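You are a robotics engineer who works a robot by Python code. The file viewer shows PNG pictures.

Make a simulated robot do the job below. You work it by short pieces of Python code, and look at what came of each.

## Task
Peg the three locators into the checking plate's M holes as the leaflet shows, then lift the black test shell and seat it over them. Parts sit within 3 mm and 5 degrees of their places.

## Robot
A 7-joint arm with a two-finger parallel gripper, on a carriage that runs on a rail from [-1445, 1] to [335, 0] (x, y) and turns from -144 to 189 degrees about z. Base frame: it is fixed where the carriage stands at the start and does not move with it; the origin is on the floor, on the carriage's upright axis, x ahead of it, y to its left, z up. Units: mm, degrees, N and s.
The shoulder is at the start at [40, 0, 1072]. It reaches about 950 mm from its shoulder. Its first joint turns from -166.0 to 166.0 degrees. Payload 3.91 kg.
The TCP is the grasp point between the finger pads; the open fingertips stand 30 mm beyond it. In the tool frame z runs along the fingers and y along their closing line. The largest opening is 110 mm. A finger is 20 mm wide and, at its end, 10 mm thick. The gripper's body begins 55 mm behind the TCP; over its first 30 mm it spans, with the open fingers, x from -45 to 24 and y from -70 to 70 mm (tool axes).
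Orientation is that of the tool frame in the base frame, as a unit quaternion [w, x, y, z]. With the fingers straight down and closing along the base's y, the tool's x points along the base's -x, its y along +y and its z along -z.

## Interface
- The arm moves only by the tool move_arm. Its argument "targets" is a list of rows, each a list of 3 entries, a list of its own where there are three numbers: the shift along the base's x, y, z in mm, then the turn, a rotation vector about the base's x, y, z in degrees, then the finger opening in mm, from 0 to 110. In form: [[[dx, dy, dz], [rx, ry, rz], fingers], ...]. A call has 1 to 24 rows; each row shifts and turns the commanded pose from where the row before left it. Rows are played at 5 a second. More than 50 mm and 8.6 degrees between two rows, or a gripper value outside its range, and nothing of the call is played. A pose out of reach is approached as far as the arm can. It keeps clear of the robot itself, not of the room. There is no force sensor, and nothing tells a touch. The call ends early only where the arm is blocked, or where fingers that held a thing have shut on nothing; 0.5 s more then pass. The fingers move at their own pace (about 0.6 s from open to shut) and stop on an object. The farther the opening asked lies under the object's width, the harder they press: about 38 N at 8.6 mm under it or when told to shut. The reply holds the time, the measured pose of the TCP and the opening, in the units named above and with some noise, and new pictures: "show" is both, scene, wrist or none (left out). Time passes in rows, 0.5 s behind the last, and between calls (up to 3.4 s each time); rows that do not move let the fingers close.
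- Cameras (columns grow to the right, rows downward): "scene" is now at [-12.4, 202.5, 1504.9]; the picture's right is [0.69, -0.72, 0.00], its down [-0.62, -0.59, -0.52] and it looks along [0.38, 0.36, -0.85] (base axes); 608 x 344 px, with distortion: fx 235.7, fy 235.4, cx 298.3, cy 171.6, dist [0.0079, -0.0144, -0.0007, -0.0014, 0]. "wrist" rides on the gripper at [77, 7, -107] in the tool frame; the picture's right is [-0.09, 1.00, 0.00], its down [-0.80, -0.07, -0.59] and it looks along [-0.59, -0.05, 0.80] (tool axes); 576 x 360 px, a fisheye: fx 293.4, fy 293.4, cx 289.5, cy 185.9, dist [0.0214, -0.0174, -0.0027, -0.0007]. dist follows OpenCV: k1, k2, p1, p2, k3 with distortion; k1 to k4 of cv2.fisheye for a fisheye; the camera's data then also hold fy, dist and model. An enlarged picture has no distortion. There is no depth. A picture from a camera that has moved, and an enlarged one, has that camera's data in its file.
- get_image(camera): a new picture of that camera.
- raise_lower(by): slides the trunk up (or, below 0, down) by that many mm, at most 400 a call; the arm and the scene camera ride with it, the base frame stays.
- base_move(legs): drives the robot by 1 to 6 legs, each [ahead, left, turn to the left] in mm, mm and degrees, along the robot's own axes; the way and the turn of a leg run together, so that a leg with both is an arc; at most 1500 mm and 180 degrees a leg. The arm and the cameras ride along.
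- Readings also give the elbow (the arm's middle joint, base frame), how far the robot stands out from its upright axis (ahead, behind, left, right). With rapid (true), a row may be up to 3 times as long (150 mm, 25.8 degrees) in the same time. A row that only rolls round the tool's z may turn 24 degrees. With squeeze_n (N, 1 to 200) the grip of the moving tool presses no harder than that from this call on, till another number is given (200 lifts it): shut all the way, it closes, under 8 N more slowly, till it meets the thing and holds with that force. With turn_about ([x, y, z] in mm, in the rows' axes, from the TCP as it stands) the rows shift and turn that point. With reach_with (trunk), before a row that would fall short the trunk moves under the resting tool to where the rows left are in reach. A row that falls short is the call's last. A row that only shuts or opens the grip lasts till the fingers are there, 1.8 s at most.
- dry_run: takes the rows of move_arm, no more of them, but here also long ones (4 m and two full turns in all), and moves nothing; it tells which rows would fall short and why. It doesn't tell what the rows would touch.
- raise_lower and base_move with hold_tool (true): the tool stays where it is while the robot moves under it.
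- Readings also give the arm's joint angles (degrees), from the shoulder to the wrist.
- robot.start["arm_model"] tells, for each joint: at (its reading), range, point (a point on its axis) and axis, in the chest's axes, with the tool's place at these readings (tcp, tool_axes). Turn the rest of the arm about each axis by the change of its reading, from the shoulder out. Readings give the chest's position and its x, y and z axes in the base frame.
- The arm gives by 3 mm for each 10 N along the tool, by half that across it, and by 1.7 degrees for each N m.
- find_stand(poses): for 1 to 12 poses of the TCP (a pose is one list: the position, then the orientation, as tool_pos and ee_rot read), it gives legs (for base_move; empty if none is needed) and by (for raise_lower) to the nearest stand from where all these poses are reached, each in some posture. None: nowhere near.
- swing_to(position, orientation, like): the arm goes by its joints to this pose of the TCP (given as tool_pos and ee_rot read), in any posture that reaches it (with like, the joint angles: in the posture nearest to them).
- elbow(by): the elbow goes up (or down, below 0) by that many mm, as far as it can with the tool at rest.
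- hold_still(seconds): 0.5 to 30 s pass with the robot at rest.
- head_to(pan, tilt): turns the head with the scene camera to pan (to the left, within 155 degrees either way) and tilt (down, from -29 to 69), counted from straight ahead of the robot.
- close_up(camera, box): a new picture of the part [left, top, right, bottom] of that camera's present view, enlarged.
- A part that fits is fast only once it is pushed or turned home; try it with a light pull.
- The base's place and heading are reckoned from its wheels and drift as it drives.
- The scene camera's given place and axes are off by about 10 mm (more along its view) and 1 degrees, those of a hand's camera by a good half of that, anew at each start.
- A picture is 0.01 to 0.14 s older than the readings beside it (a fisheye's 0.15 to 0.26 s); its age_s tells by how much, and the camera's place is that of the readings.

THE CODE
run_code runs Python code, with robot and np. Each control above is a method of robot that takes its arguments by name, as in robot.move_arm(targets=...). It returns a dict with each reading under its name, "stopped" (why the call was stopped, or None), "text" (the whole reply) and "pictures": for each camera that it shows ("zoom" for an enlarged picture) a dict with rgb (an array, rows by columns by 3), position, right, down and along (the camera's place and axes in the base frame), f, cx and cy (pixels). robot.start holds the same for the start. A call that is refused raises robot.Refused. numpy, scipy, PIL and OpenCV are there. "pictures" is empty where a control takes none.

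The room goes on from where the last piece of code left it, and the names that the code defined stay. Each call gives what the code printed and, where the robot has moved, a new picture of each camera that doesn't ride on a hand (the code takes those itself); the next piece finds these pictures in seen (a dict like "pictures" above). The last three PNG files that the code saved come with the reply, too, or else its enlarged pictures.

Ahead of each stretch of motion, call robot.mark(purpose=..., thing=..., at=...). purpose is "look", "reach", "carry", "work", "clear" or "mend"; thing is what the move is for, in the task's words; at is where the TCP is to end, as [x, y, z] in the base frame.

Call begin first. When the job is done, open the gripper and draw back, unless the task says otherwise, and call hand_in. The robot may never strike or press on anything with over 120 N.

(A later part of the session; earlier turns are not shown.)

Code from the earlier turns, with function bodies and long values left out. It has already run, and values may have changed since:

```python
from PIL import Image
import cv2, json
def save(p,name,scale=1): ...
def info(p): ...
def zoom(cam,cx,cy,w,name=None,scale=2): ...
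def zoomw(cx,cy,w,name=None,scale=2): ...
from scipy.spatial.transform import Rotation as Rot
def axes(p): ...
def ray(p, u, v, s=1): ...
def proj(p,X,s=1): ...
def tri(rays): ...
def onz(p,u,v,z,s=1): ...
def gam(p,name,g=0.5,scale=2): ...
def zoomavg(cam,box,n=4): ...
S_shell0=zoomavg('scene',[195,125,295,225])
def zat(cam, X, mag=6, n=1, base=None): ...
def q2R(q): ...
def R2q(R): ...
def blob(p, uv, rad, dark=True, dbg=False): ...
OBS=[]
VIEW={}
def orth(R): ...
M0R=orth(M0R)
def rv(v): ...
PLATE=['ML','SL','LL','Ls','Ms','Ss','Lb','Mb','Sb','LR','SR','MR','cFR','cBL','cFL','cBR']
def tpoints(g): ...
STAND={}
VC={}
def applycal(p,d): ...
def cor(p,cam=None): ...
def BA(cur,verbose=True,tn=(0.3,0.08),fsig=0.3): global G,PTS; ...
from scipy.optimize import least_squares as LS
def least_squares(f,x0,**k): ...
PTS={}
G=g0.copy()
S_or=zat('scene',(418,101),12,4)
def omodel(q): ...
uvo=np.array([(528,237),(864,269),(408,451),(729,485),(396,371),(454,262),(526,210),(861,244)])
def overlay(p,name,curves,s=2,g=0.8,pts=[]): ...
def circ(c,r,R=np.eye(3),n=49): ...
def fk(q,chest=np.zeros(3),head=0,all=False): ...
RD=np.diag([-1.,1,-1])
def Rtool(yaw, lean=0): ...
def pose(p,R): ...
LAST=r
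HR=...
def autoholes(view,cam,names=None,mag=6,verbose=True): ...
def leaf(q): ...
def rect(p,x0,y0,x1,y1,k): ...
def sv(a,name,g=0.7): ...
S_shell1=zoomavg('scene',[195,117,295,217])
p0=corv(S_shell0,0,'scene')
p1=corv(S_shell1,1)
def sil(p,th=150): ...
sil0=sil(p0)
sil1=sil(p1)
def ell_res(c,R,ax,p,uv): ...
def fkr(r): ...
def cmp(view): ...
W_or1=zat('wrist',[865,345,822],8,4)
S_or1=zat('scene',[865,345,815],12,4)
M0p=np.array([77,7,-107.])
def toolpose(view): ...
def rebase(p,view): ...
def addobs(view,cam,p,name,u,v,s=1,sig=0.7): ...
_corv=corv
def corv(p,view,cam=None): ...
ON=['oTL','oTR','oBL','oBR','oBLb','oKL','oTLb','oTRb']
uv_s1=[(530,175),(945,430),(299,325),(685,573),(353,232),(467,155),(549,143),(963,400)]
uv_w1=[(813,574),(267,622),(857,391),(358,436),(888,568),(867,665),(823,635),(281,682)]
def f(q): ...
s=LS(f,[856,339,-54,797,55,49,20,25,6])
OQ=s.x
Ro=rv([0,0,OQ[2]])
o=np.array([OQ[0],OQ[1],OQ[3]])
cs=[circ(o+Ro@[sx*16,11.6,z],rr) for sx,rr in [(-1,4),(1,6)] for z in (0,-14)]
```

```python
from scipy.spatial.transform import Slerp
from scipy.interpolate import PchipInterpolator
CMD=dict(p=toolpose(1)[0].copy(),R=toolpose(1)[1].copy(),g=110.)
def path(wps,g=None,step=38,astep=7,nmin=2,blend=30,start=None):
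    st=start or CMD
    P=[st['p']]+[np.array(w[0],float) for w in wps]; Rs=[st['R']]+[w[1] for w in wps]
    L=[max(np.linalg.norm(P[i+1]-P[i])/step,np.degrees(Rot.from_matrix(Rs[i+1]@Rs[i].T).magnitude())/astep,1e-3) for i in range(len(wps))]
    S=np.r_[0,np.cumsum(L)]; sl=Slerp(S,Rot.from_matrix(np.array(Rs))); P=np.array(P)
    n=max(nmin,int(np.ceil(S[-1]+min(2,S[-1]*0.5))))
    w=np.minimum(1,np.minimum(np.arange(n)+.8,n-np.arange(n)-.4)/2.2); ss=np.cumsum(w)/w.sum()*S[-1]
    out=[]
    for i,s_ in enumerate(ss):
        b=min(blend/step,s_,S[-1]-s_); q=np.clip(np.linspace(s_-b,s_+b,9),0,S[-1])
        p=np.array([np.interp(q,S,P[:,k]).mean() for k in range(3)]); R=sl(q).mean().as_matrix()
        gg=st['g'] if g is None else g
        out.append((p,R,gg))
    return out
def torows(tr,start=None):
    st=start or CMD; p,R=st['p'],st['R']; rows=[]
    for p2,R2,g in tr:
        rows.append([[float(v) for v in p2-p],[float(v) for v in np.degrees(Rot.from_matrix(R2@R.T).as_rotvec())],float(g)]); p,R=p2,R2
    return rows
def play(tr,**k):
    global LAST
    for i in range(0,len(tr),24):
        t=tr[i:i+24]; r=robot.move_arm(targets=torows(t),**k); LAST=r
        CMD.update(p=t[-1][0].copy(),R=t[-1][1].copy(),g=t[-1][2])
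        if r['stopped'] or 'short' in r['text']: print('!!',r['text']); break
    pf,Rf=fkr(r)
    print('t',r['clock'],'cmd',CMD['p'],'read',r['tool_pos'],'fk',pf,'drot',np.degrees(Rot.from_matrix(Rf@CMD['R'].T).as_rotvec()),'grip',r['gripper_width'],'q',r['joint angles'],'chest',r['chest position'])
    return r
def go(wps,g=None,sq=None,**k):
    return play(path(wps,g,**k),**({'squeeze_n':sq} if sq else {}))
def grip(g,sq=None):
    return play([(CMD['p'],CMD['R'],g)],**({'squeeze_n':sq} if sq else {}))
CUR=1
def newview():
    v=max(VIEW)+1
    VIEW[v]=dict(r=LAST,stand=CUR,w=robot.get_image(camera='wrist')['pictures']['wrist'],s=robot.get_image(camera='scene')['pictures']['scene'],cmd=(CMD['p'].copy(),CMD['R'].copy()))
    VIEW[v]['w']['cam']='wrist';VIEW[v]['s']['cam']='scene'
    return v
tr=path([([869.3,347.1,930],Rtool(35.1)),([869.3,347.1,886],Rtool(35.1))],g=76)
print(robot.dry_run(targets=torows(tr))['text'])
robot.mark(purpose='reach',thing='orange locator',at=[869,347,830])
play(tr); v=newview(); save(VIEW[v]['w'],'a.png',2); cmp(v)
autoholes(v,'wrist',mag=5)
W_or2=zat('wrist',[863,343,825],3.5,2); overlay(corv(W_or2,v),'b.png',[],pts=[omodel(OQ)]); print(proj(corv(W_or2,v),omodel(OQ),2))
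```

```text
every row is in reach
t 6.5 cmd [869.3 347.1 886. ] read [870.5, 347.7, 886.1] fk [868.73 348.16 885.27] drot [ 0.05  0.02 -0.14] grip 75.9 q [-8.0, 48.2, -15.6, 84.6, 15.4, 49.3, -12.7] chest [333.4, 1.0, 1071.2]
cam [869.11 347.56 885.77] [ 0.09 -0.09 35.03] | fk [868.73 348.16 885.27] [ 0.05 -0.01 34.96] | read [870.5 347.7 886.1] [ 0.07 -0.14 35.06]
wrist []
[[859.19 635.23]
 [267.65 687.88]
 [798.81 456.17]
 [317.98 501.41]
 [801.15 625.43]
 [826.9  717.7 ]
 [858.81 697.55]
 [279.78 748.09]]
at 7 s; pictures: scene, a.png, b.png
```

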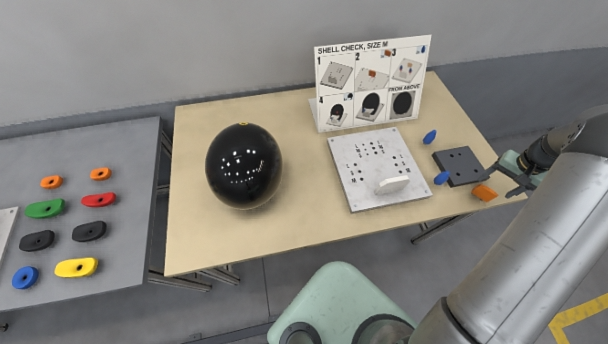

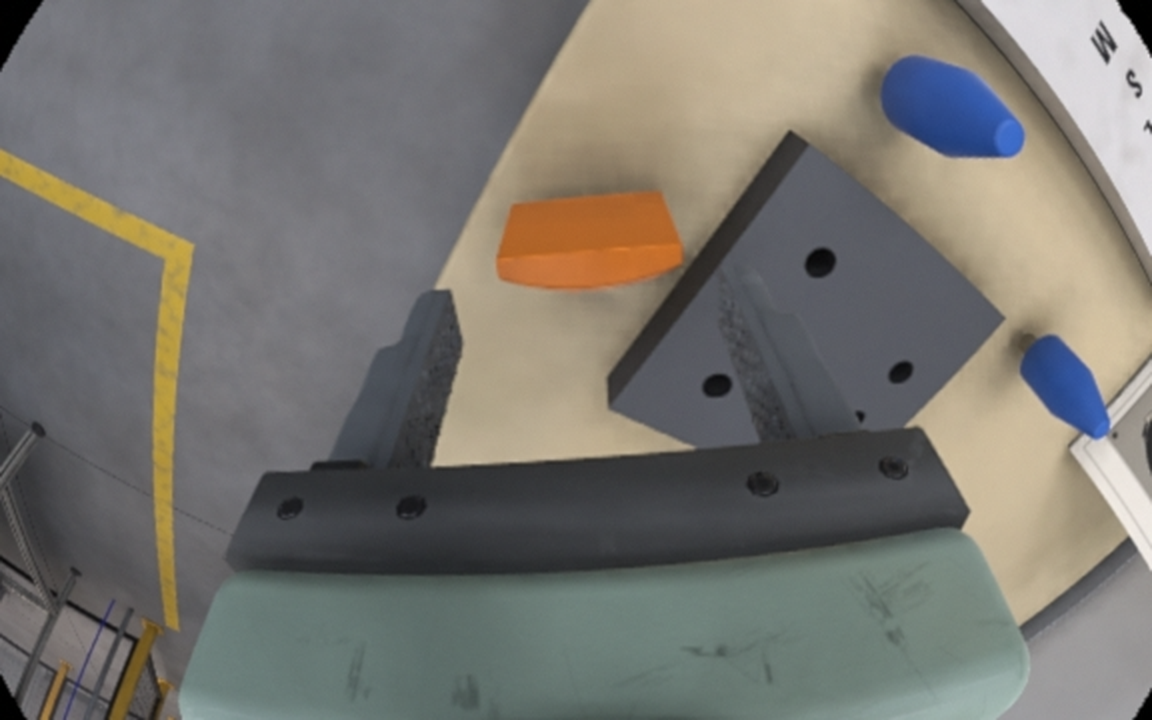

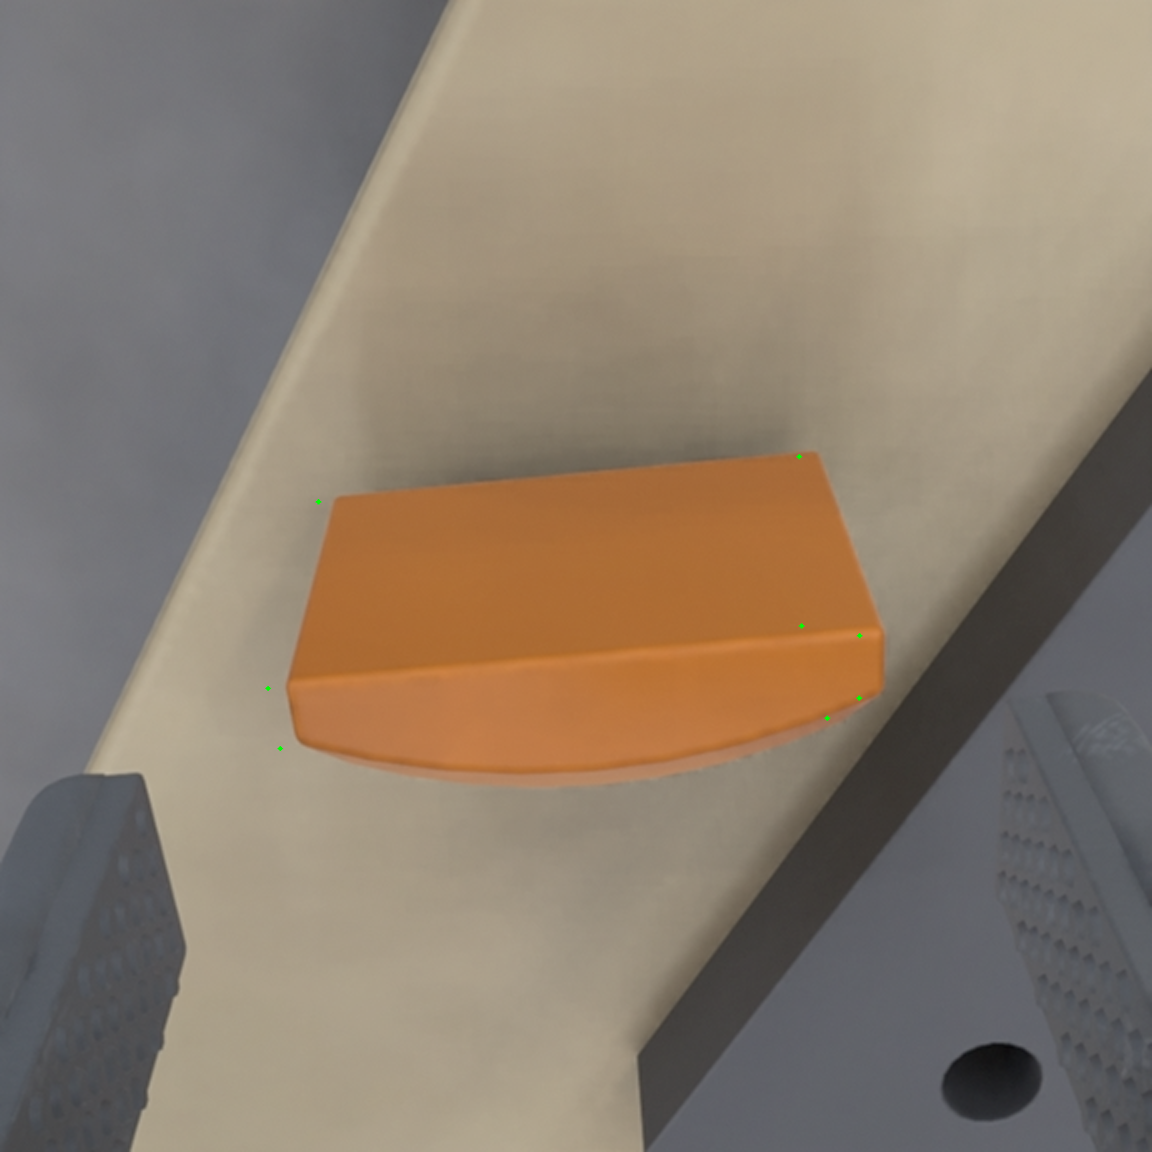

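```python
HR.update(h1=6.8,h2=6.8,h4=6.8,h3=4.6)
for k in PLATE[:12]: HR[k]=4.1 if k[1]=='s' else 6.1
for n,uv in {'oTL':(884,630),'oTR':(287,684),'oBL':(819,452),'oBR':(335,497),'oTLb':(883,691),'oTRb':(299,743)}.items(): addobs(v,'wrist',W_or2,n,*uv,2,1.0)
def blob2(p,c,win=None):
    # c: predicted ellipse outline (native px); search the dark-to-light edge along radial lines, iterating the shift
    from scipy.ndimage import map_coordinates
    g=cv2.GaussianBlur(np.asarray(p['rgb'],np.float32).mean(2),(0,0),0.8); c=c[:-1]; m=c.mean(0); d=c-m; rr=np.linalg.norm(d,axis=1); 
    tg=np.roll(c,-1,0)-np.roll(c,1,0); nrm=np.c_[tg[:,1],-tg[:,0]]; nrm/=np.linalg.norm(nrm,axis=1)[:,None]; nrm*=np.sign((nrm*d).sum(1))[:,None]
    win=win or int(max(6,rr.max()*0.8)); S=lambda q:map_coordinates(g,[q[...,1],q[...,0]],order=1,mode='nearest')
    sh=np.array([(i,j) for i in range(-win,win+1) for j in range(-win,win+1)],float)
    sc=np.clip(S(c[None]+sh[:,None]+1.5*nrm)-S(c[None]+sh[:,None]-1.5*nrm),-10,30).mean(1); s0=sh[np.argmax(sc)]
    t=np.arange(-3,3.01,.1); pr=S((c+s0)[:,None]+t[None,:,None]*nrm[:,None]); gr=np.clip(np.gradient(pr,axis=1),0,None)**2; off=(gr*t).sum(1)/(gr.sum(1)+1e-9)
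    A=np.c_[nrm,(d*nrm).sum(1)]; s=LS(lambda x:A@x-off,[0,0,0],loss='soft_l1',f_scale=.2)
    return s0+s.x[:2],s.x[2],float(np.std(s.fun)),float(np.min(pr[:,-1]-pr[:,0]))
def autoholes(view,cam,names=None,mag=6,verbose=True):
    base=VIEW[view]['w' if cam=='wrist' else 's']; H,W=np.asarray(base['rgb']).shape[:2]; got=[];bad=[]
    for k in names or HR:
        X=PTS[k]; pc=corv(base,view,cam)
        if (X-pc['position'])@pc['along']<20: continue
        u,v=proj(pc,X)[0]
        if not(8<u<W-8 and 8<v<H-8): continue
        z=zat(cam,(u,v),mag); zc=corv(z,view); c=proj(zc,circ(X,HR[k]))
        sh,scale,res,con=blob2(z,c)
        if res<0.3 and con>5 and abs(scale)<0.08:
            addobs(view,cam,z,k,*(proj(zc,X)[0]+sh),sig=0.3); got.append((k,np.round(sh,1).tolist(),round(float(scale),3)))
        else: bad.append(k)
    if verbose: print(cam,got,'rejected',bad)
autoholes(v,'wrist',mag=5)
W_y2=zat('wrist',PTS['y1'],6); save(W_y2,'a.png',2)
W_b2=zat('wrist',PTS['b1top'],5); save(W_b2,'b.png',2)
S_h2=zat('scene',CMD['p']+[0,0,20],6); overlay(corv(S_h2,1),'c.png',[],pts=[toolpose(v)[0]+np.array([x for k,x in tpoints(G).items() if 'tip' not in k])@toolpose(v)[1].T])
```

```text
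wrist [('h1', [12.5, -2.7], 0.006), ('h2', [11.3, -1.7], 0.003), ('h4', [11.3, -1.3], 0.007)] rejected ['h3']
at 7 s; pictures: a.png, b.png, c.png
```

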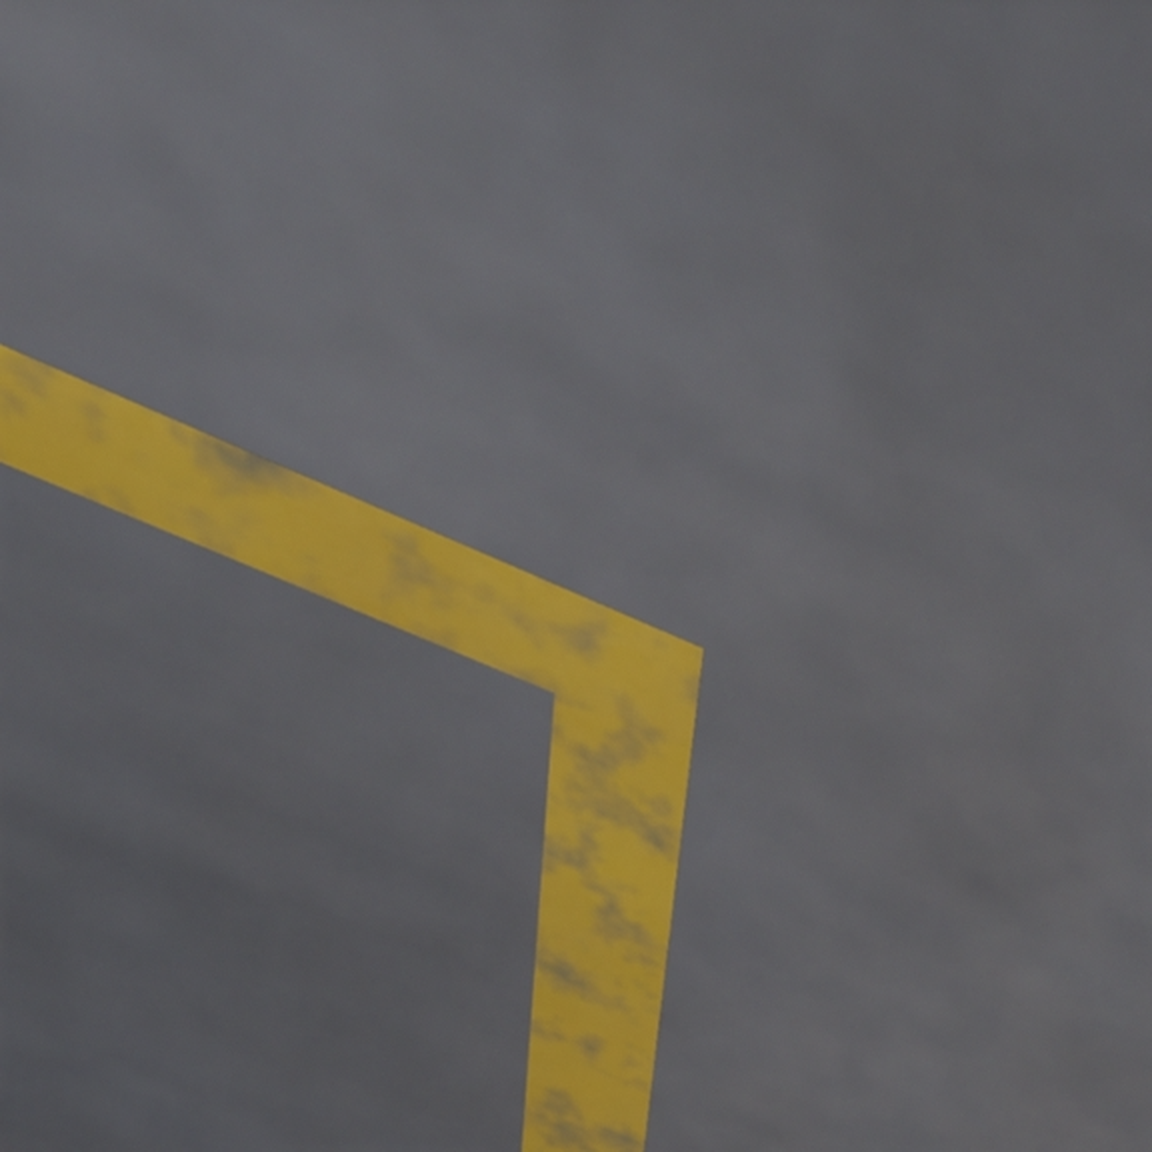

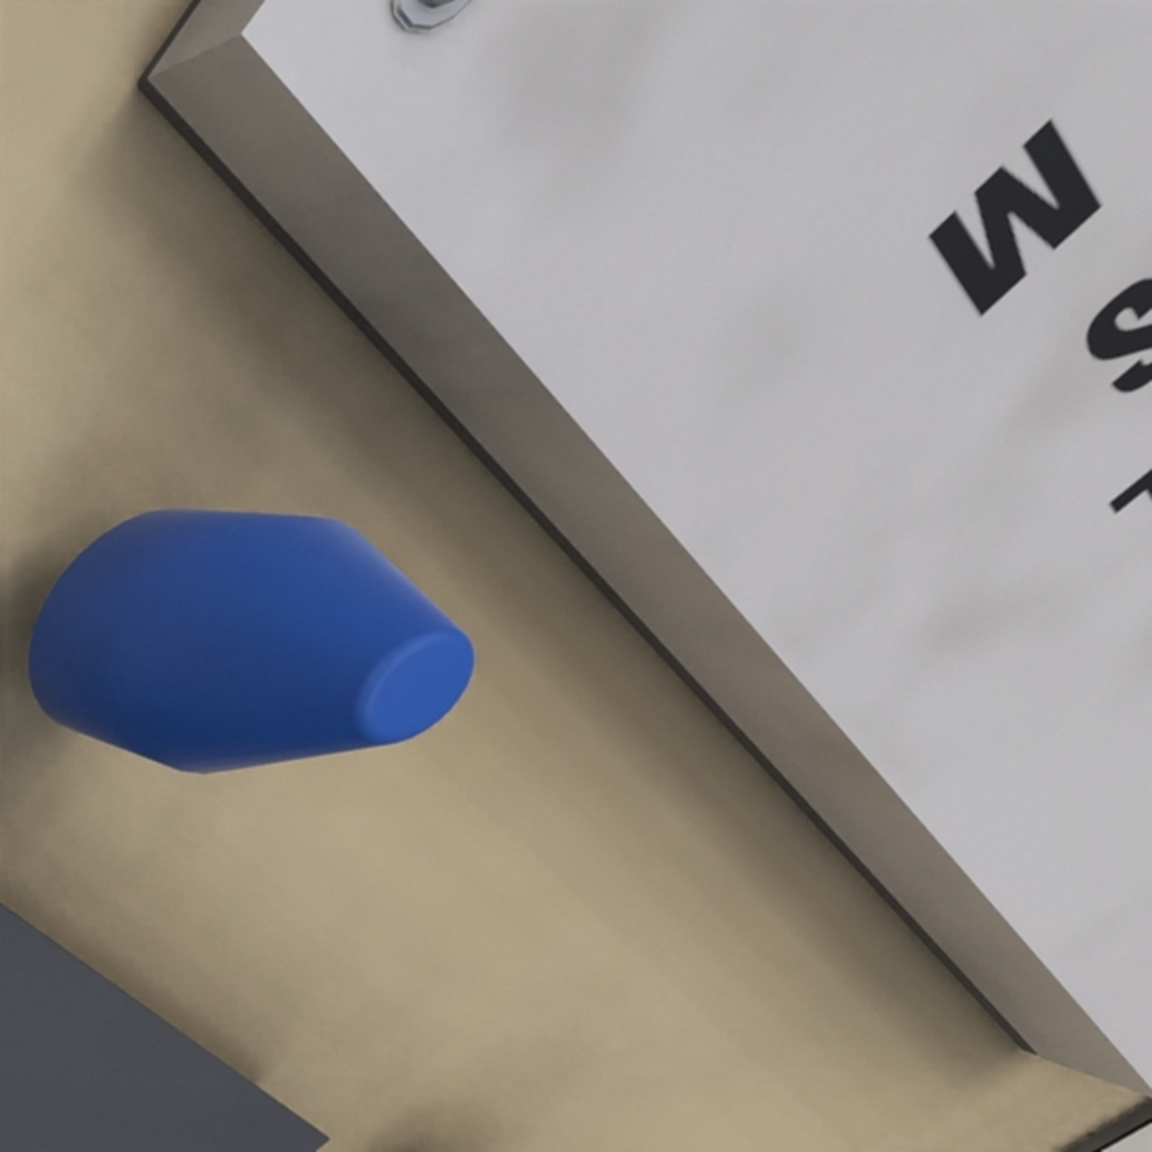

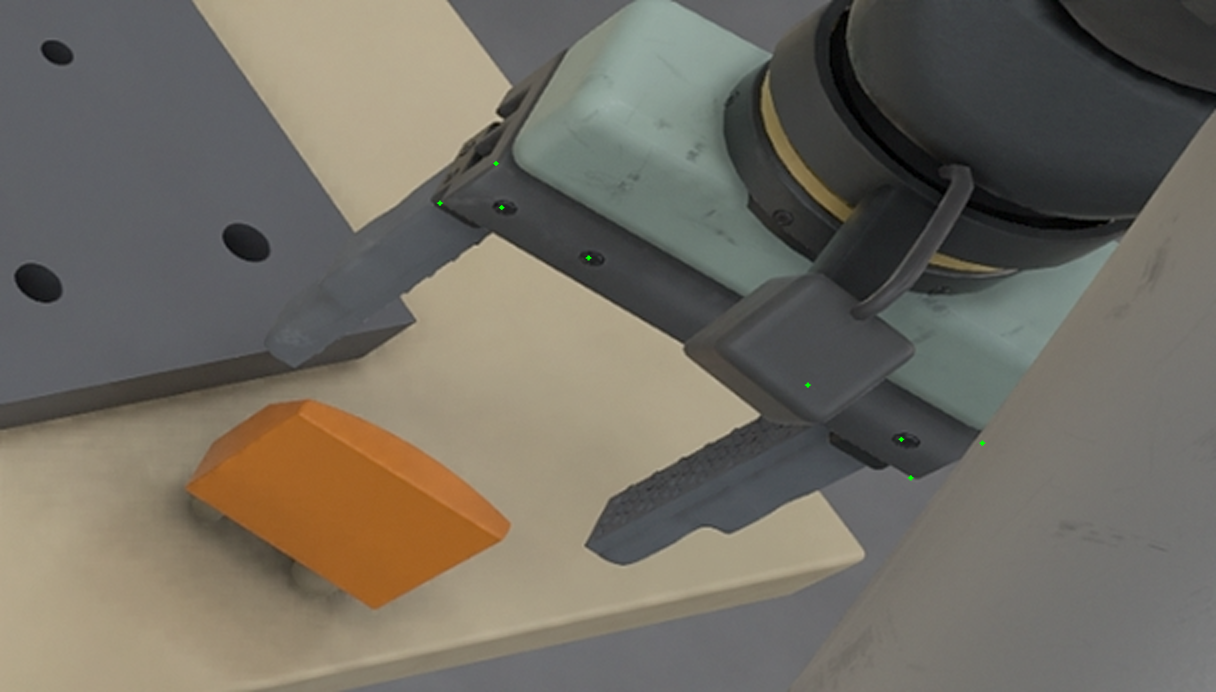

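```python
addobs(v,'wrist',W_y2,'y1',704,648,2,.5);addobs(v,'wrist',W_y2,'y2',555,693.5,2,.5)
addobs(v,'wrist',W_b2,'b1top',419,685,2,1.5)
for n,uv in {'T_sRo':(505,207),'T_sRi':(592,258),'T_sLo':(906,440)}.items(): addobs(v,'scene',S_h2,n,*uv,2,0.5)
autoholes(v,'scene')
BA(1,tn=(1.2,0.15))
def truepose(view):
    p,R=toolpose(view); return p+VC[view][:3],rv(VC[view][3:6])@R
s=LS(lambda q:(omodel(q)-np.array([PTS[n] for n in ON])).ravel(),OQ); OQ=s.x; print(OQ)
tp,tR=truepose(v); pm=np.array([OQ[0],OQ[1],OQ[3]])+rv([0,0,OQ[2]])@[0,11.4,0]; print(pm,tp,CMD['p']); cmp(v)
```

```text
scene [('ML', [-1.4, -0.1], -0.005), ('SL', [-1.7, -0.3], -0.003), ('LL', [-1.7, -0.3], -0.004), ('Ls', [-1.6, -0.1], -0.012), ('Ms', [-1.9, -0.5], -0.027), ('Ss', [-1.8, -0.5], -0.02), ('Lb', [-1.9, -0.3], -0.013), ('Mb', [-2.0, -0.4], -0.009), ('Sb', [-1.9, -0.4], -0.01), ('LR', [-1.8, -0.4], -0.011), ('SR', [-1.8, -0.5], -0.006), ('MR', [-2.1, -0.6], -0.008), ('h1', [-2.1, -0.8], -0.007), ('h2', [-2.1, -0.4], -0.011), ('h3', [-2.6, -0.7], 0.04), ('h4', [-2.0, -0.7], -0.01)] rejected []
cost 31.07156850405053
wrist [ -2.97   0.22 -12.3    0.2    0.12   0.39   0.19] +- [0.14 0.68 1.09 0.11 0.06 0.04 0.16]
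scene [-5.81  1.21 -5.27 -1.37  0.71  0.22  0.01] +- [2.21 1.44 2.64 0.06 0.09 0.1  0.14]
G [  9.55  30.29  55.35  23.02 -62.97  45.71  25.1   22.86  54.53 -54.63 -73.23]
stands {0: array([ 0.69,  3.13, -0.04]), 1: array([0., 0., 0.])}
view 0 [-0.05 -0.61 -0.41  0.06  0.01 -0.03  0.01  0.05 -0.02  0.    0.02  0.  ]
view 1 [-1.27  1.17  0.3  -0.08 -0.1   0.11 -0.06  0.04  0.02  0.   -0.01  0.01]
view 2 [ 0.82 -0.58 -0.2  -0.11 -0.02 -0.04  0.08 -0.09  0.    0.   -0.01 -0.02]
LL [493.87 542.2  803.37] [1.43 1.12 1.36]
LR [641.44 542.05 803.36] [1.13 1.06 1.35]
Lb [583.76 618.87 803.35] [1.28 1.26 1.36]
Ls [551.82 618.8  803.36] [1.34 1.27 1.36]
ML [496.28 482.38 803.37] [1.39 1.02 1.36]
MR [638.8  482.32 803.34] [1.1  0.95 1.35]
Mb [583.7  596.99 803.35] [1.26 1.21 1.36]
Ms [551.78 596.94 803.35] [1.33 1.22 1.36]
SL [499.79 512.4  803.37] [1.4  1.07 1.36]
SR [635.38 512.14 803.37] [1.12 1.   1.36]
Sb [583.64 575.04 803.36] [1.25 1.15 1.36]
Ss [551.74 575.02 803.37] [1.31 1.17 1.36]
b1top [754.46 424.17 856.28] [0.95 0.91 1.3 ]
b2top [797.55 590.44 856.26] [1.18 1.26 1.3 ]
cBL [428.79 676.32 803.36] [1.71 1.55 1.36]
cFR [706.42 377.4  803.36] [1.13 0.93 1.36]
h1 [831.93 432.23 802.71] [0.97 0.88 1.32]
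h2 [851.11 507.18 802.69] [1.03 1.   1.34]
h3 [883.12 507.19 802.67] [1.07 1.03 1.34]
h4 [901.98 432.28 802.63] [1.05 0.91 1.34]
hc [797.53 536.31 802.68] [1.13 1.12 1.34]
hcb [797.69 536.33 779.86] [1.52 1.31 1.73]
oBL [843.18 363.85 795.85] [0.98 0.86 1.36]
oBLb [860.16 375.82 794.98] [1.07 0.88 1.46]
oBR [875.07 318.69 795.44] [1.01 0.88 1.38]
oKL [860.72 375.96 819.17] [1.05 0.87 1.42]
oTL [843.23 363.84 844.28] [0.94 0.84 1.31]
oTLb [848.28 367.39 844.61] [0.94 0.84 1.32]
oTR [875.19 318.68 844.15] [0.99 0.86 1.35]
oTRb [880.49 322.21 843.99] [1.   0.86 1.36]
scrBL [444.44 660.8  804.37] [1.67 1.6  1.49]
scrFR [690.73 393.44 804.38] [1.23 0.98 1.49]
y1 [1546.26 -199.97    0.62] [3.03 2.35 1.33]
y2 [1616.41 -269.71    0.84] [3.18 2.53 1.34]
{(0, 'scene'): ({}, 0.3), (0, 'wrist'): ({}, 0.35), (1, 'wrist'): ({}, 0.28), (1, 'scene'): ({}, 0.23), (2, 'wrist'): ({}, 0.35), (2, 'scene'): ({}, 0.13)}
[859.21 341.21 -54.71 795.42  55.32  48.84  21.04  23.75   6.3 ]
[868.51 347.8  795.42] [869.93 346.99 885.57] [869.3 347.1 886. ]
cam [869.11 347.56 885.77] [ 0.09 -0.09 35.03] | fk [868.73 348.16 885.27] [ 0.05 -0.01 34.96] | read [870.5 347.7 886.1] [ 0.07 -0.14 35.06]
   BA [869.93 346.99 885.57] [-0.01 -0.04 34.99]
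at 7 s; pictures: 147_zoom.png, 148_zoom.png, 149_zoom.png
```

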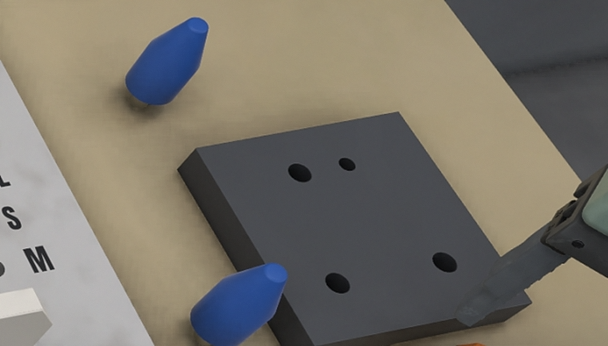

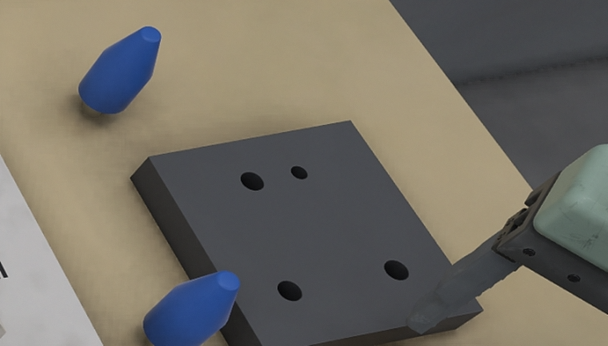

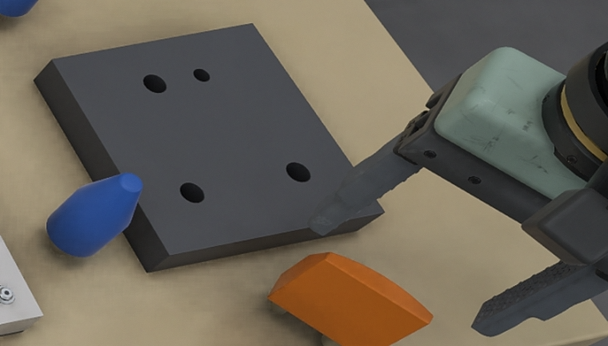

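```python
off=CMD['p']-tp
tgt=np.array([pm[0],pm[1],830.3])+off
go([(tgt,Rtool(35.3))],g=68,step=25)
grip(44)
v=newview(); cmp(v)
W_or3=zat('wrist',[863,343,820],3,2); overlay(corv(W_or3,v),'b.png',[],pts=[omodel(OQ)]); print(proj(corv(W_or3,v),omodel(OQ),2))
S_or3=zat('scene',[865,345,815],10,2);overlay(corv(S_or3,v),'a.png',[],pts=[omodel(OQ)])
```

```text
t 7.6 cmd [867.88 347.91 830.73] read [868.1, 348.4, 829.0] fk [867.48 347.99 830.01] drot [-0.02  0.01 -0.35] grip 67.8 q [-7.9, 53.5, -15.3, 84.7, 17.7, 44.2, -14.2] chest [333.5, 1.1, 1071.3]
t 8.2 cmd [867.88 347.91 830.73] read [868.0, 348.5, 829.4] fk [867.3  348.38 830.74] drot [0.04 0.   0.21] grip 55.4 q [-7.8, 53.4, -15.1, 84.7, 17.5, 44.2, -14.6] chest [333.4, 1.0, 1071.3]
cam [867.54 348.2  830.82] [ 0.06 -0.06 35.53] | fk [867.3  348.38 830.74] [ 0.03 -0.02 35.51] | read [868.  348.5 829.4] [ 0.    0.   35.53]
[[926.9  693.07]
 [231.03 744.98]
 [838.11 423.86]
 [306.9  467.86]
 [835.66 598.67]
 [869.66 723.78]
 [923.34 757.1 ]
 [247.1  806.26]]
at 8 s; pictures: scene, b.png, a.png
```

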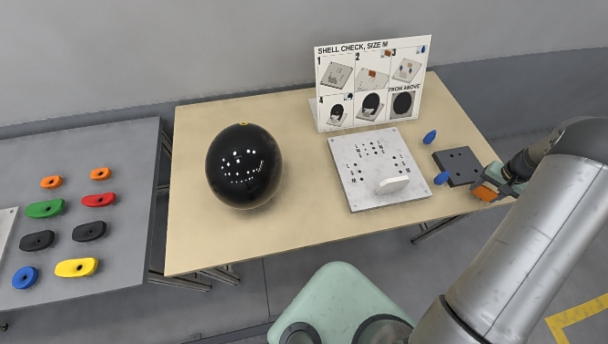

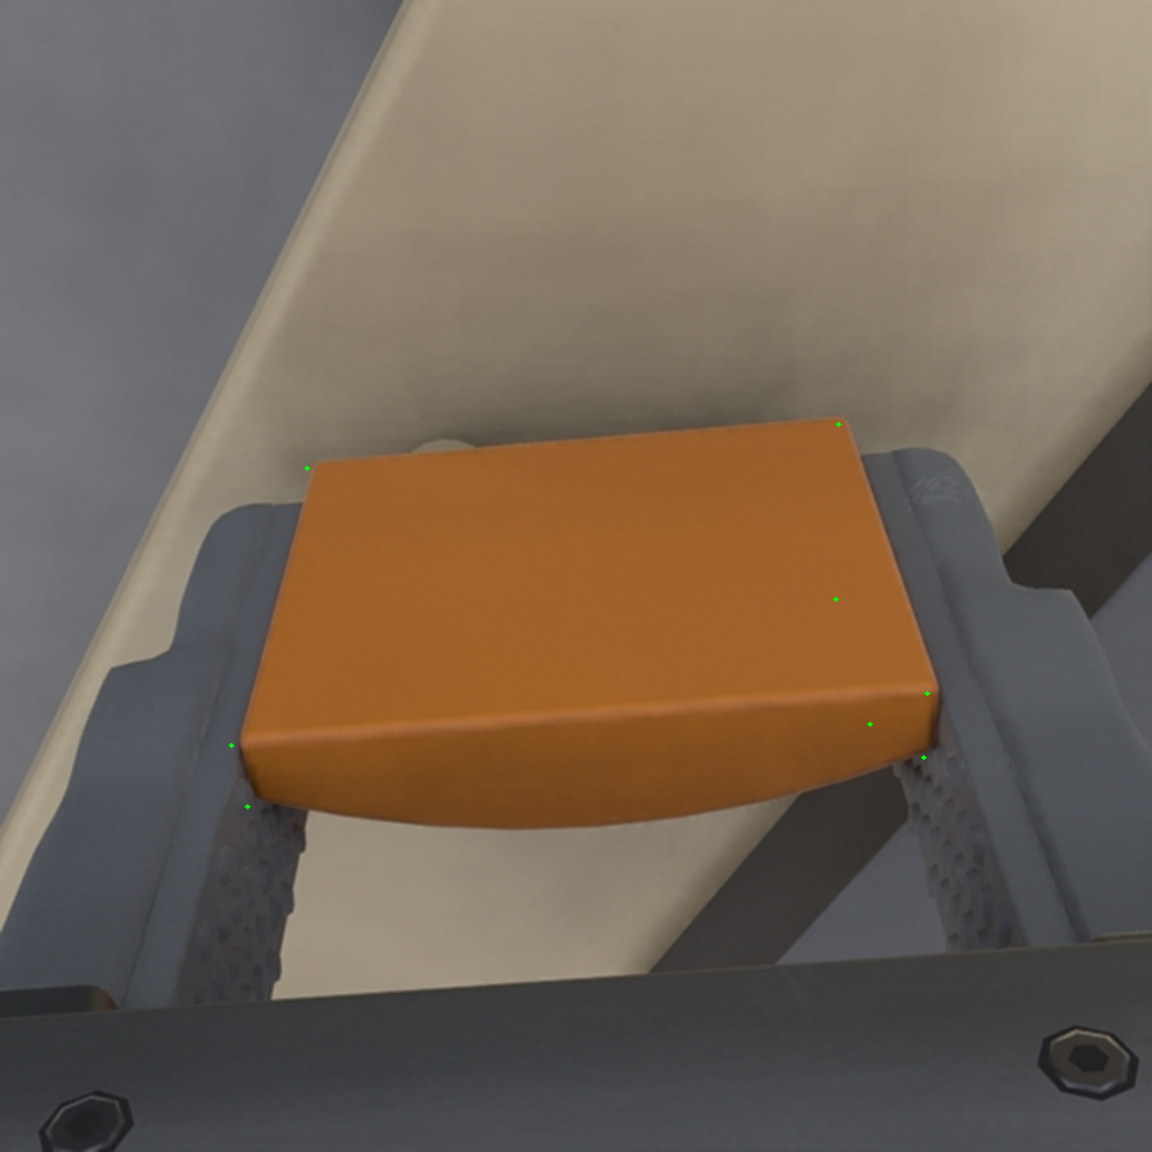

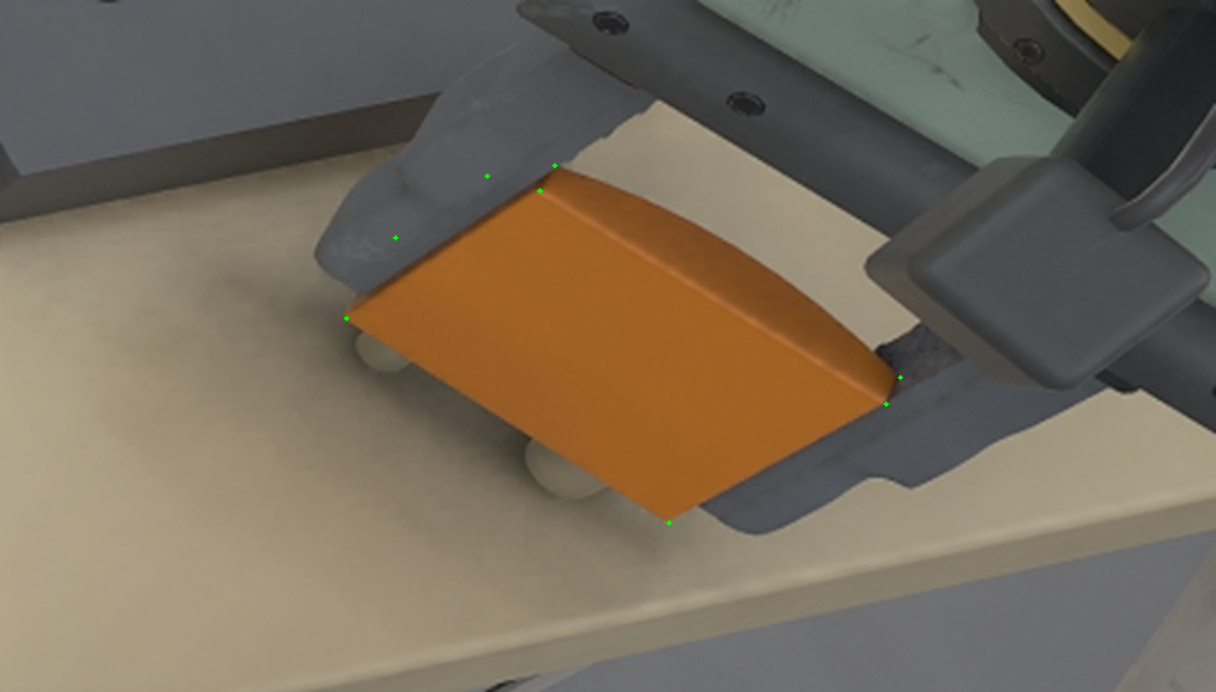

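```python
mid=(PTS['Ms']+PTS['Mb'])/2
robot.mark(purpose='carry',thing='orange locator',at=[float(mid[0]),float(mid[1]),838])
p=CMD['p']
tr=path([(p+[0,0,45],Rtool(35.3)),(p+[-50,40,112],Rtool(48)),([610,562,935],Rtool(84)),([mid[0],mid[1],895],Rtool(90.05)),([mid[0],mid[1],866],Rtool(90.05))])
print(len(tr),robot.dry_run(targets=torows(tr))['text'])
play(tr); v=newview(); save(VIEW[v]['w'],'c.png',2)
autoholes(v,'wrist',mag=5); autoholes(v,'scene')
W_or4=zat('wrist',mid+[0,-6,45],3,2); save(W_or4,'a.png',2)
S_or4=zat('scene',mid+[0,0,45],7,3); save(S_or4,'b.png',2)
```

```text
16 every row is in reach
t 11.9 cmd [567.74 596.96 866.  ] read [565.7, 597.6, 867.1] fk [565.96 598.57 865.97] drot [-0.16 -0.02 -0.1 ] grip 55.4 q [-37.6, 50.4, -2.7, 81.8, 2.7, 48.0, -20.9] chest [333.4, 0.9, 1071.3]
wrist [('LL', [9.7, 5.6], 0.002), ('Ss', [15.1, 3.2], 0.018), ('Sb', [16.9, 2.2], 0.006), ('LR', [17.6, 2.7], 0.003), ('SR', [19.8, 5.3], 0.002)] rejected ['Ls', 'Ms', 'Lb', 'Mb']
scene [('ML', [-0.8, 0.1], -0.004), ('SL', [-0.4, 0.4], -0.003), ('LL', [-0.7, 0.1], -0.004), ('Ms', [-0.5, 0.3], -0.002), ('Ss', [-0.6, 0.3], -0.008), ('Sb', [-0.7, 0.0], 0.0), ('LR', [-0.5, 0.1], -0.009), ('SR', [-0.5, 0.1], -0.007), ('MR', [-0.7, 0.4], -0.006)] rejected ['Ls', 'Lb', 'Mb', 'h1', 'h2', 'h3', 'h4']
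at 12 s; pictures: scene, c.png, a.png, b.png
```

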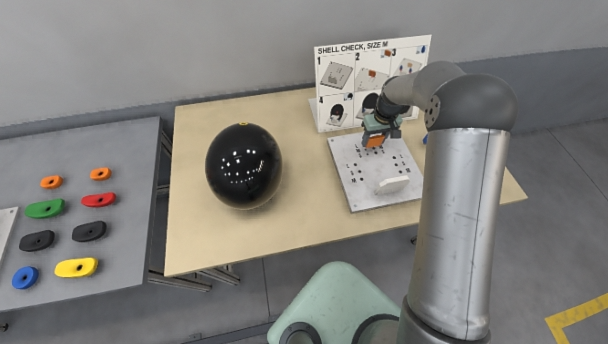

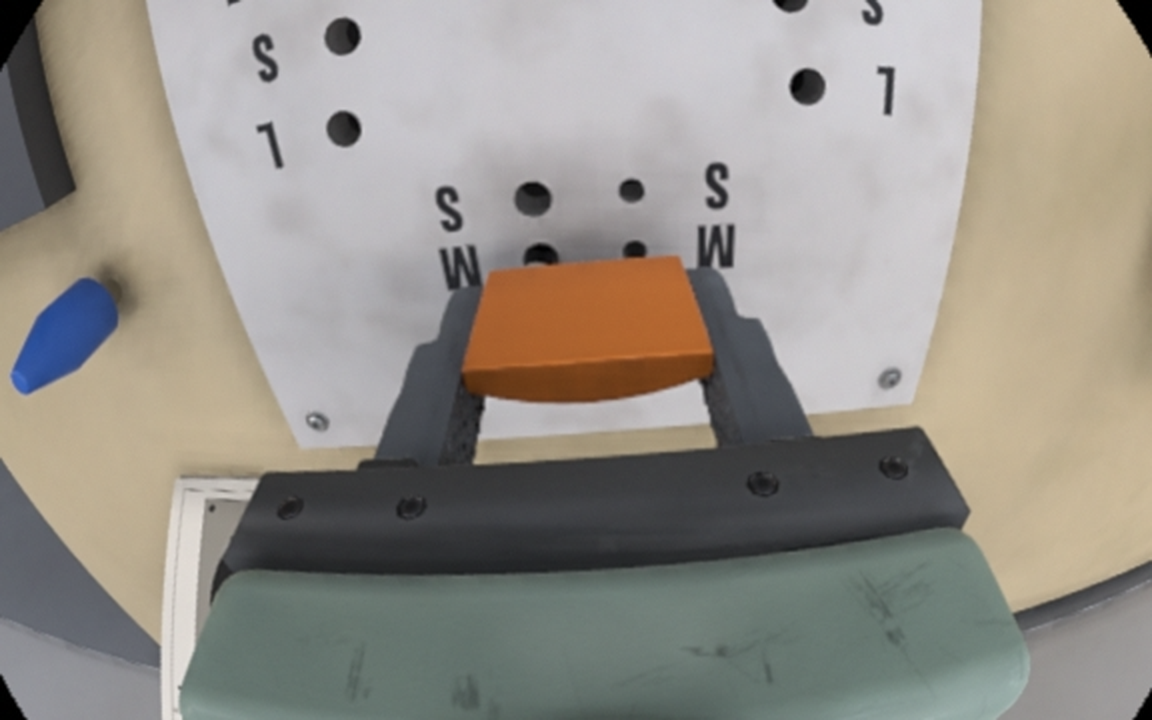

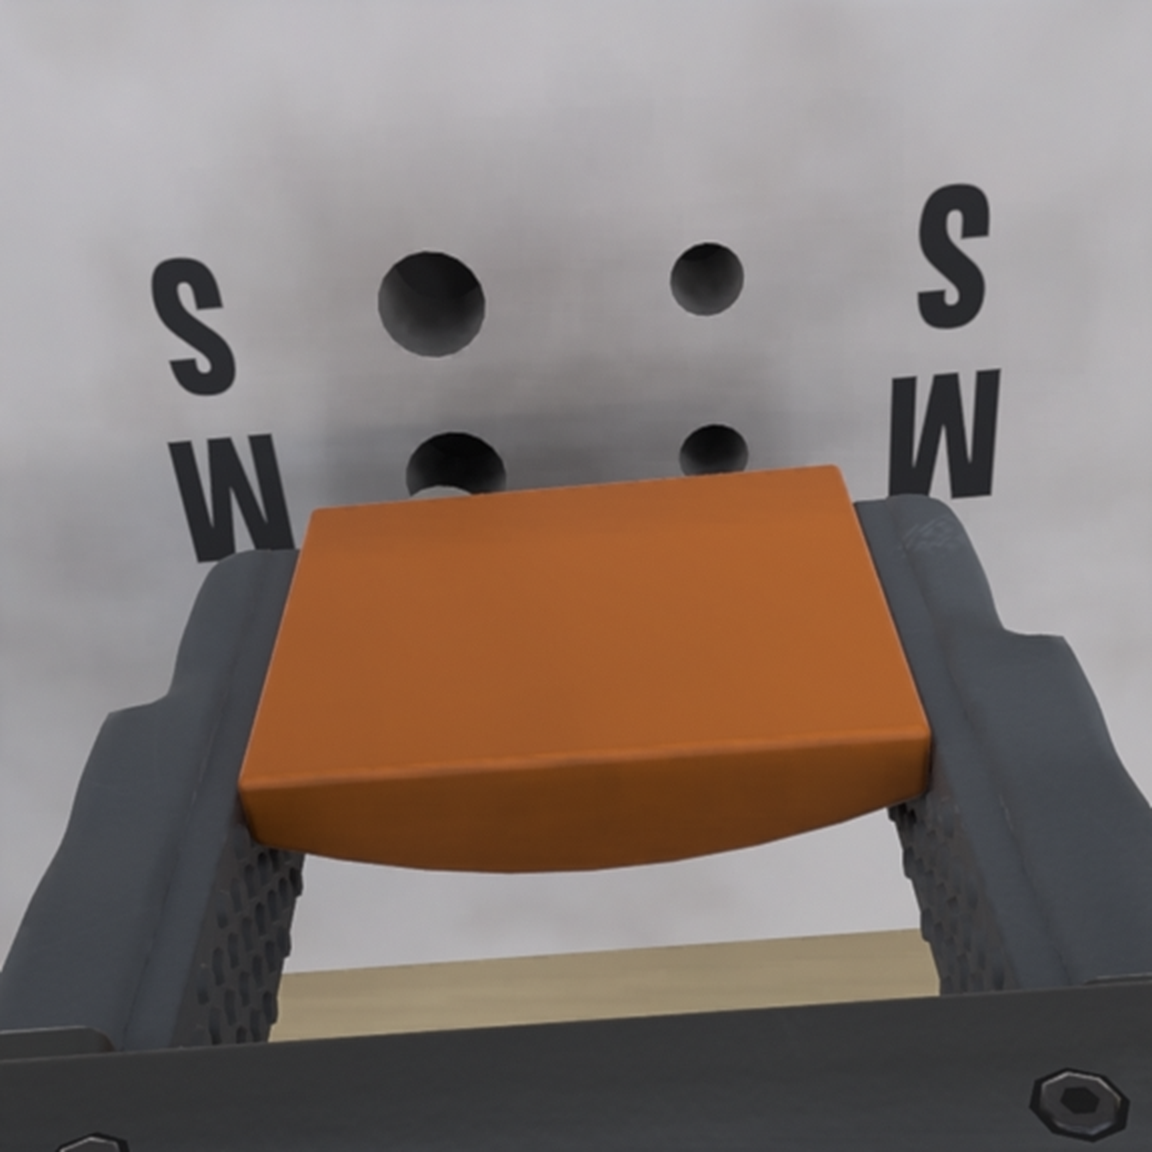

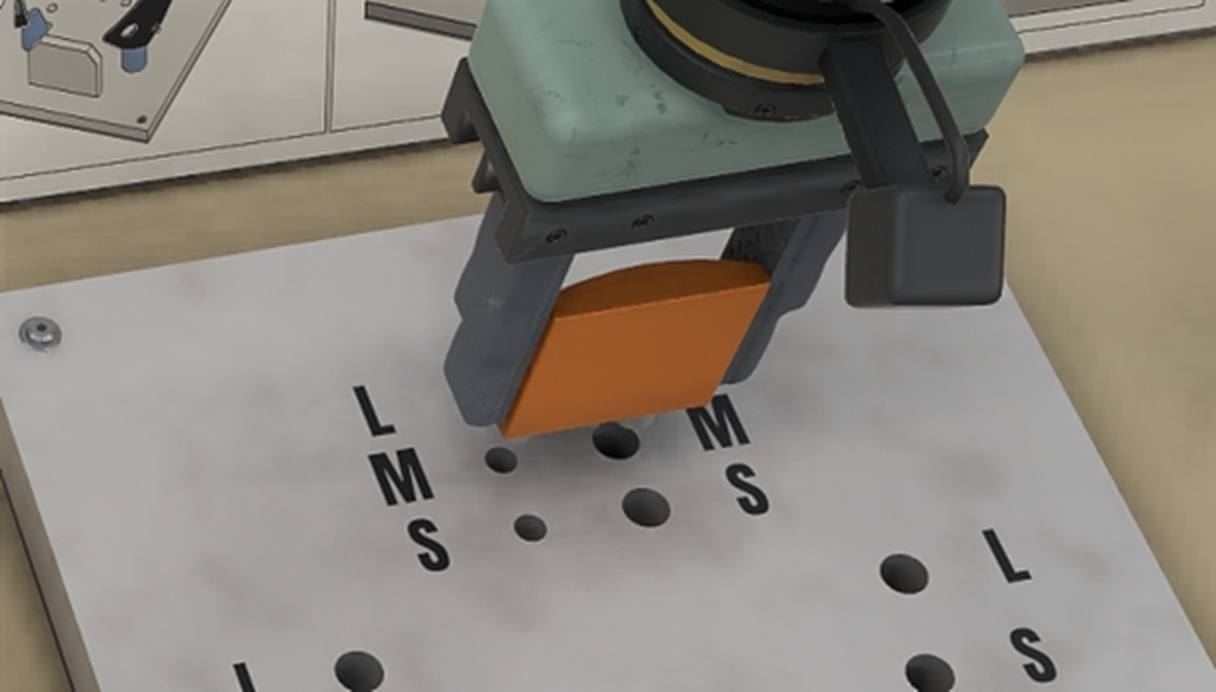

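```python
for n,uv in {'T_sRo':(556,236),'T_sRi':(643,221),'T_sLi':(851,187),'T_sLo':(938,172)}.items(): addobs(v,'scene',S_or4,n,*uv,2,0.6)
import io,contextlib
def BAq(**k):
    b=io.StringIO()
    with contextlib.redirect_stdout(b): BA(CUR,tn=(1.5,0.15),**k)
    for l in b.getvalue().splitlines():
        if l.split(' ')[0] in('cost','wrist','scene','G','stands','view','ML','MR','Ms','Mb','b1top','b2top','hcb') or l[0]=='{': print(l)
BAq()
tp,tR=truepose(v); cmp(v)
s=LS(lambda q:(omodel(q)-np.array([PTS[n] for n in ON])).ravel(),OQ); OQ=s.x; print(OQ)
OL=omodel(np.r_[0,0,0,0,OQ[4:]])
uw={0:(931,733),1:(237,785),2:(838,464),3:(311,510),6:(931,792),7:(253,843)}
us={0:(551,319),1:(770,281),2:(501,438),3:(712,403),6:(561,289),7:(768,264)}
pw,ps=corv(W_or4,v),corv(S_or4,v)
def f(q):
    X=OL@rv(q[3:]).T+q[:3]
    return np.r_[(proj(pw,X[list(uw)],2)-list(uw.values())).ravel()/2,(proj(ps,X[list(us)],2)-list(us.values())).ravel()]
s=LS(f,[567,585,831,0,0,0]); print(s.x,np.abs(s.fun).max()); OP=s.x
pegs=np.array([[-16,11.4,-15],[16,11.4,-15]])@rv(OP[3:]).T+OP[:3]; print(pegs, PTS['Ms'],PTS['Mb'])
print('in tool',tR.T@(OP[:3]-tp))
S_p=zat('scene',pegs.mean(0),20,6); W_p=zat('wrist',pegs.mean(0),8,4)
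cs=[circ(OP[:3]+rv(OP[3:])@[sx*16,11.4,z],rr) for sx,rr in [(-1,4),(1,6)] for z in (-14.5,)]
overlay(corv(S_p,v),'a.png',cs); overlay(corv(W_p,v),'b.png',cs+[circ(PTS[k],HR[k]) for k in('Ms','Mb')]); gam(S_p,'c.png',1)
```

```text
cost 39.25980246765866
wrist [ -2.98   0.28 -12.79   0.18   0.12   0.39   0.11] +- [0.14 0.66 1.05 0.1  0.06 0.04 0.14]
scene [-7.32  0.54 -6.95 -1.41  0.69  0.24 -0.01] +- [1.86 1.34 2.46 0.06 0.08 0.08 0.14]
G [  9.58  30.2   55.53  23.1  -63.28  45.88  25.17  22.93  54.71 -54.94 -73.58]
stands {0: array([-0.22,  2.06, -0.03]), 1: array([0., 0., 0.])}
view 0 [ 0.15 -0.41 -0.38  0.06  0.09 -0.04 -0.01  0.03 -0.04 -0.    0.01  0.  ]
view 1 [-1.79  1.42  0.16 -0.11 -0.06  0.1  -0.1   0.05 -0.02  0.    0.    0.02]
view 2 [ 0.49 -0.54 -0.9  -0.15  0.07 -0.05  0.04 -0.1  -0.04  0.   -0.01 -0.02]
view 4 [ 0.8  -0.61  0.85  0.26 -0.15  0.05  0.07  0.03  0.1  -0.   -0.01 -0.  ]
ML [494.92 482.83 802.82] [1.1  0.91 1.32]
MR [637.76 482.66 802.79] [0.91 0.86 1.32]
Mb [582.54 597.65 802.8 ] [1.01 1.02 1.32]
Ms [550.55 597.61 802.8 ] [1.05 1.03 1.32]
b1top [753.76 424.38 855.82] [0.89 0.9  1.3 ]
b2top [796.91 591.01 855.8 ] [1.11 1.13 1.3 ]
hcb [796.98 536.77 779.2 ] [1.46 1.24 1.71]
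{(0, 'scene'): ({}, 0.3), (0, 'wrist'): ({}, 0.36), (1, 'wrist'): ({}, 0.28), (1, 'scene'): ({}, 0.23), (2, 'wrist'): ({}, 0.36), (2, 'scene'): ({}, 0.13), (4, 'wrist'): ({}, 0.08), (4, 'scene'): ({}, 0.27)}
cam [566.19 598.11 866.64] [ 0.01  0.12 89.87] | fk [565.96 598.57 865.97] [-0.02  0.16 89.95] | read [565.7 597.6 867.1] [-0.    0.16 89.84]
   BA [566.99 597.49 867.49] [-0.14 -0.14 89.92]
[858.69 341.16 -54.73 794.8   55.46  48.95  21.08  23.8    6.35]
[566.9  585.57 832.94   0.18   0.15  -0.34] 12.493704246786137
[[550.93 597.11 818.01]
 [582.93 596.92 817.93]] [550.55 597.61 802.8 ] [582.54 597.65 802.8 ]
in tool [12.01  0.16 34.53]
at 12 s; pictures: a.png, b.png, c.png
```

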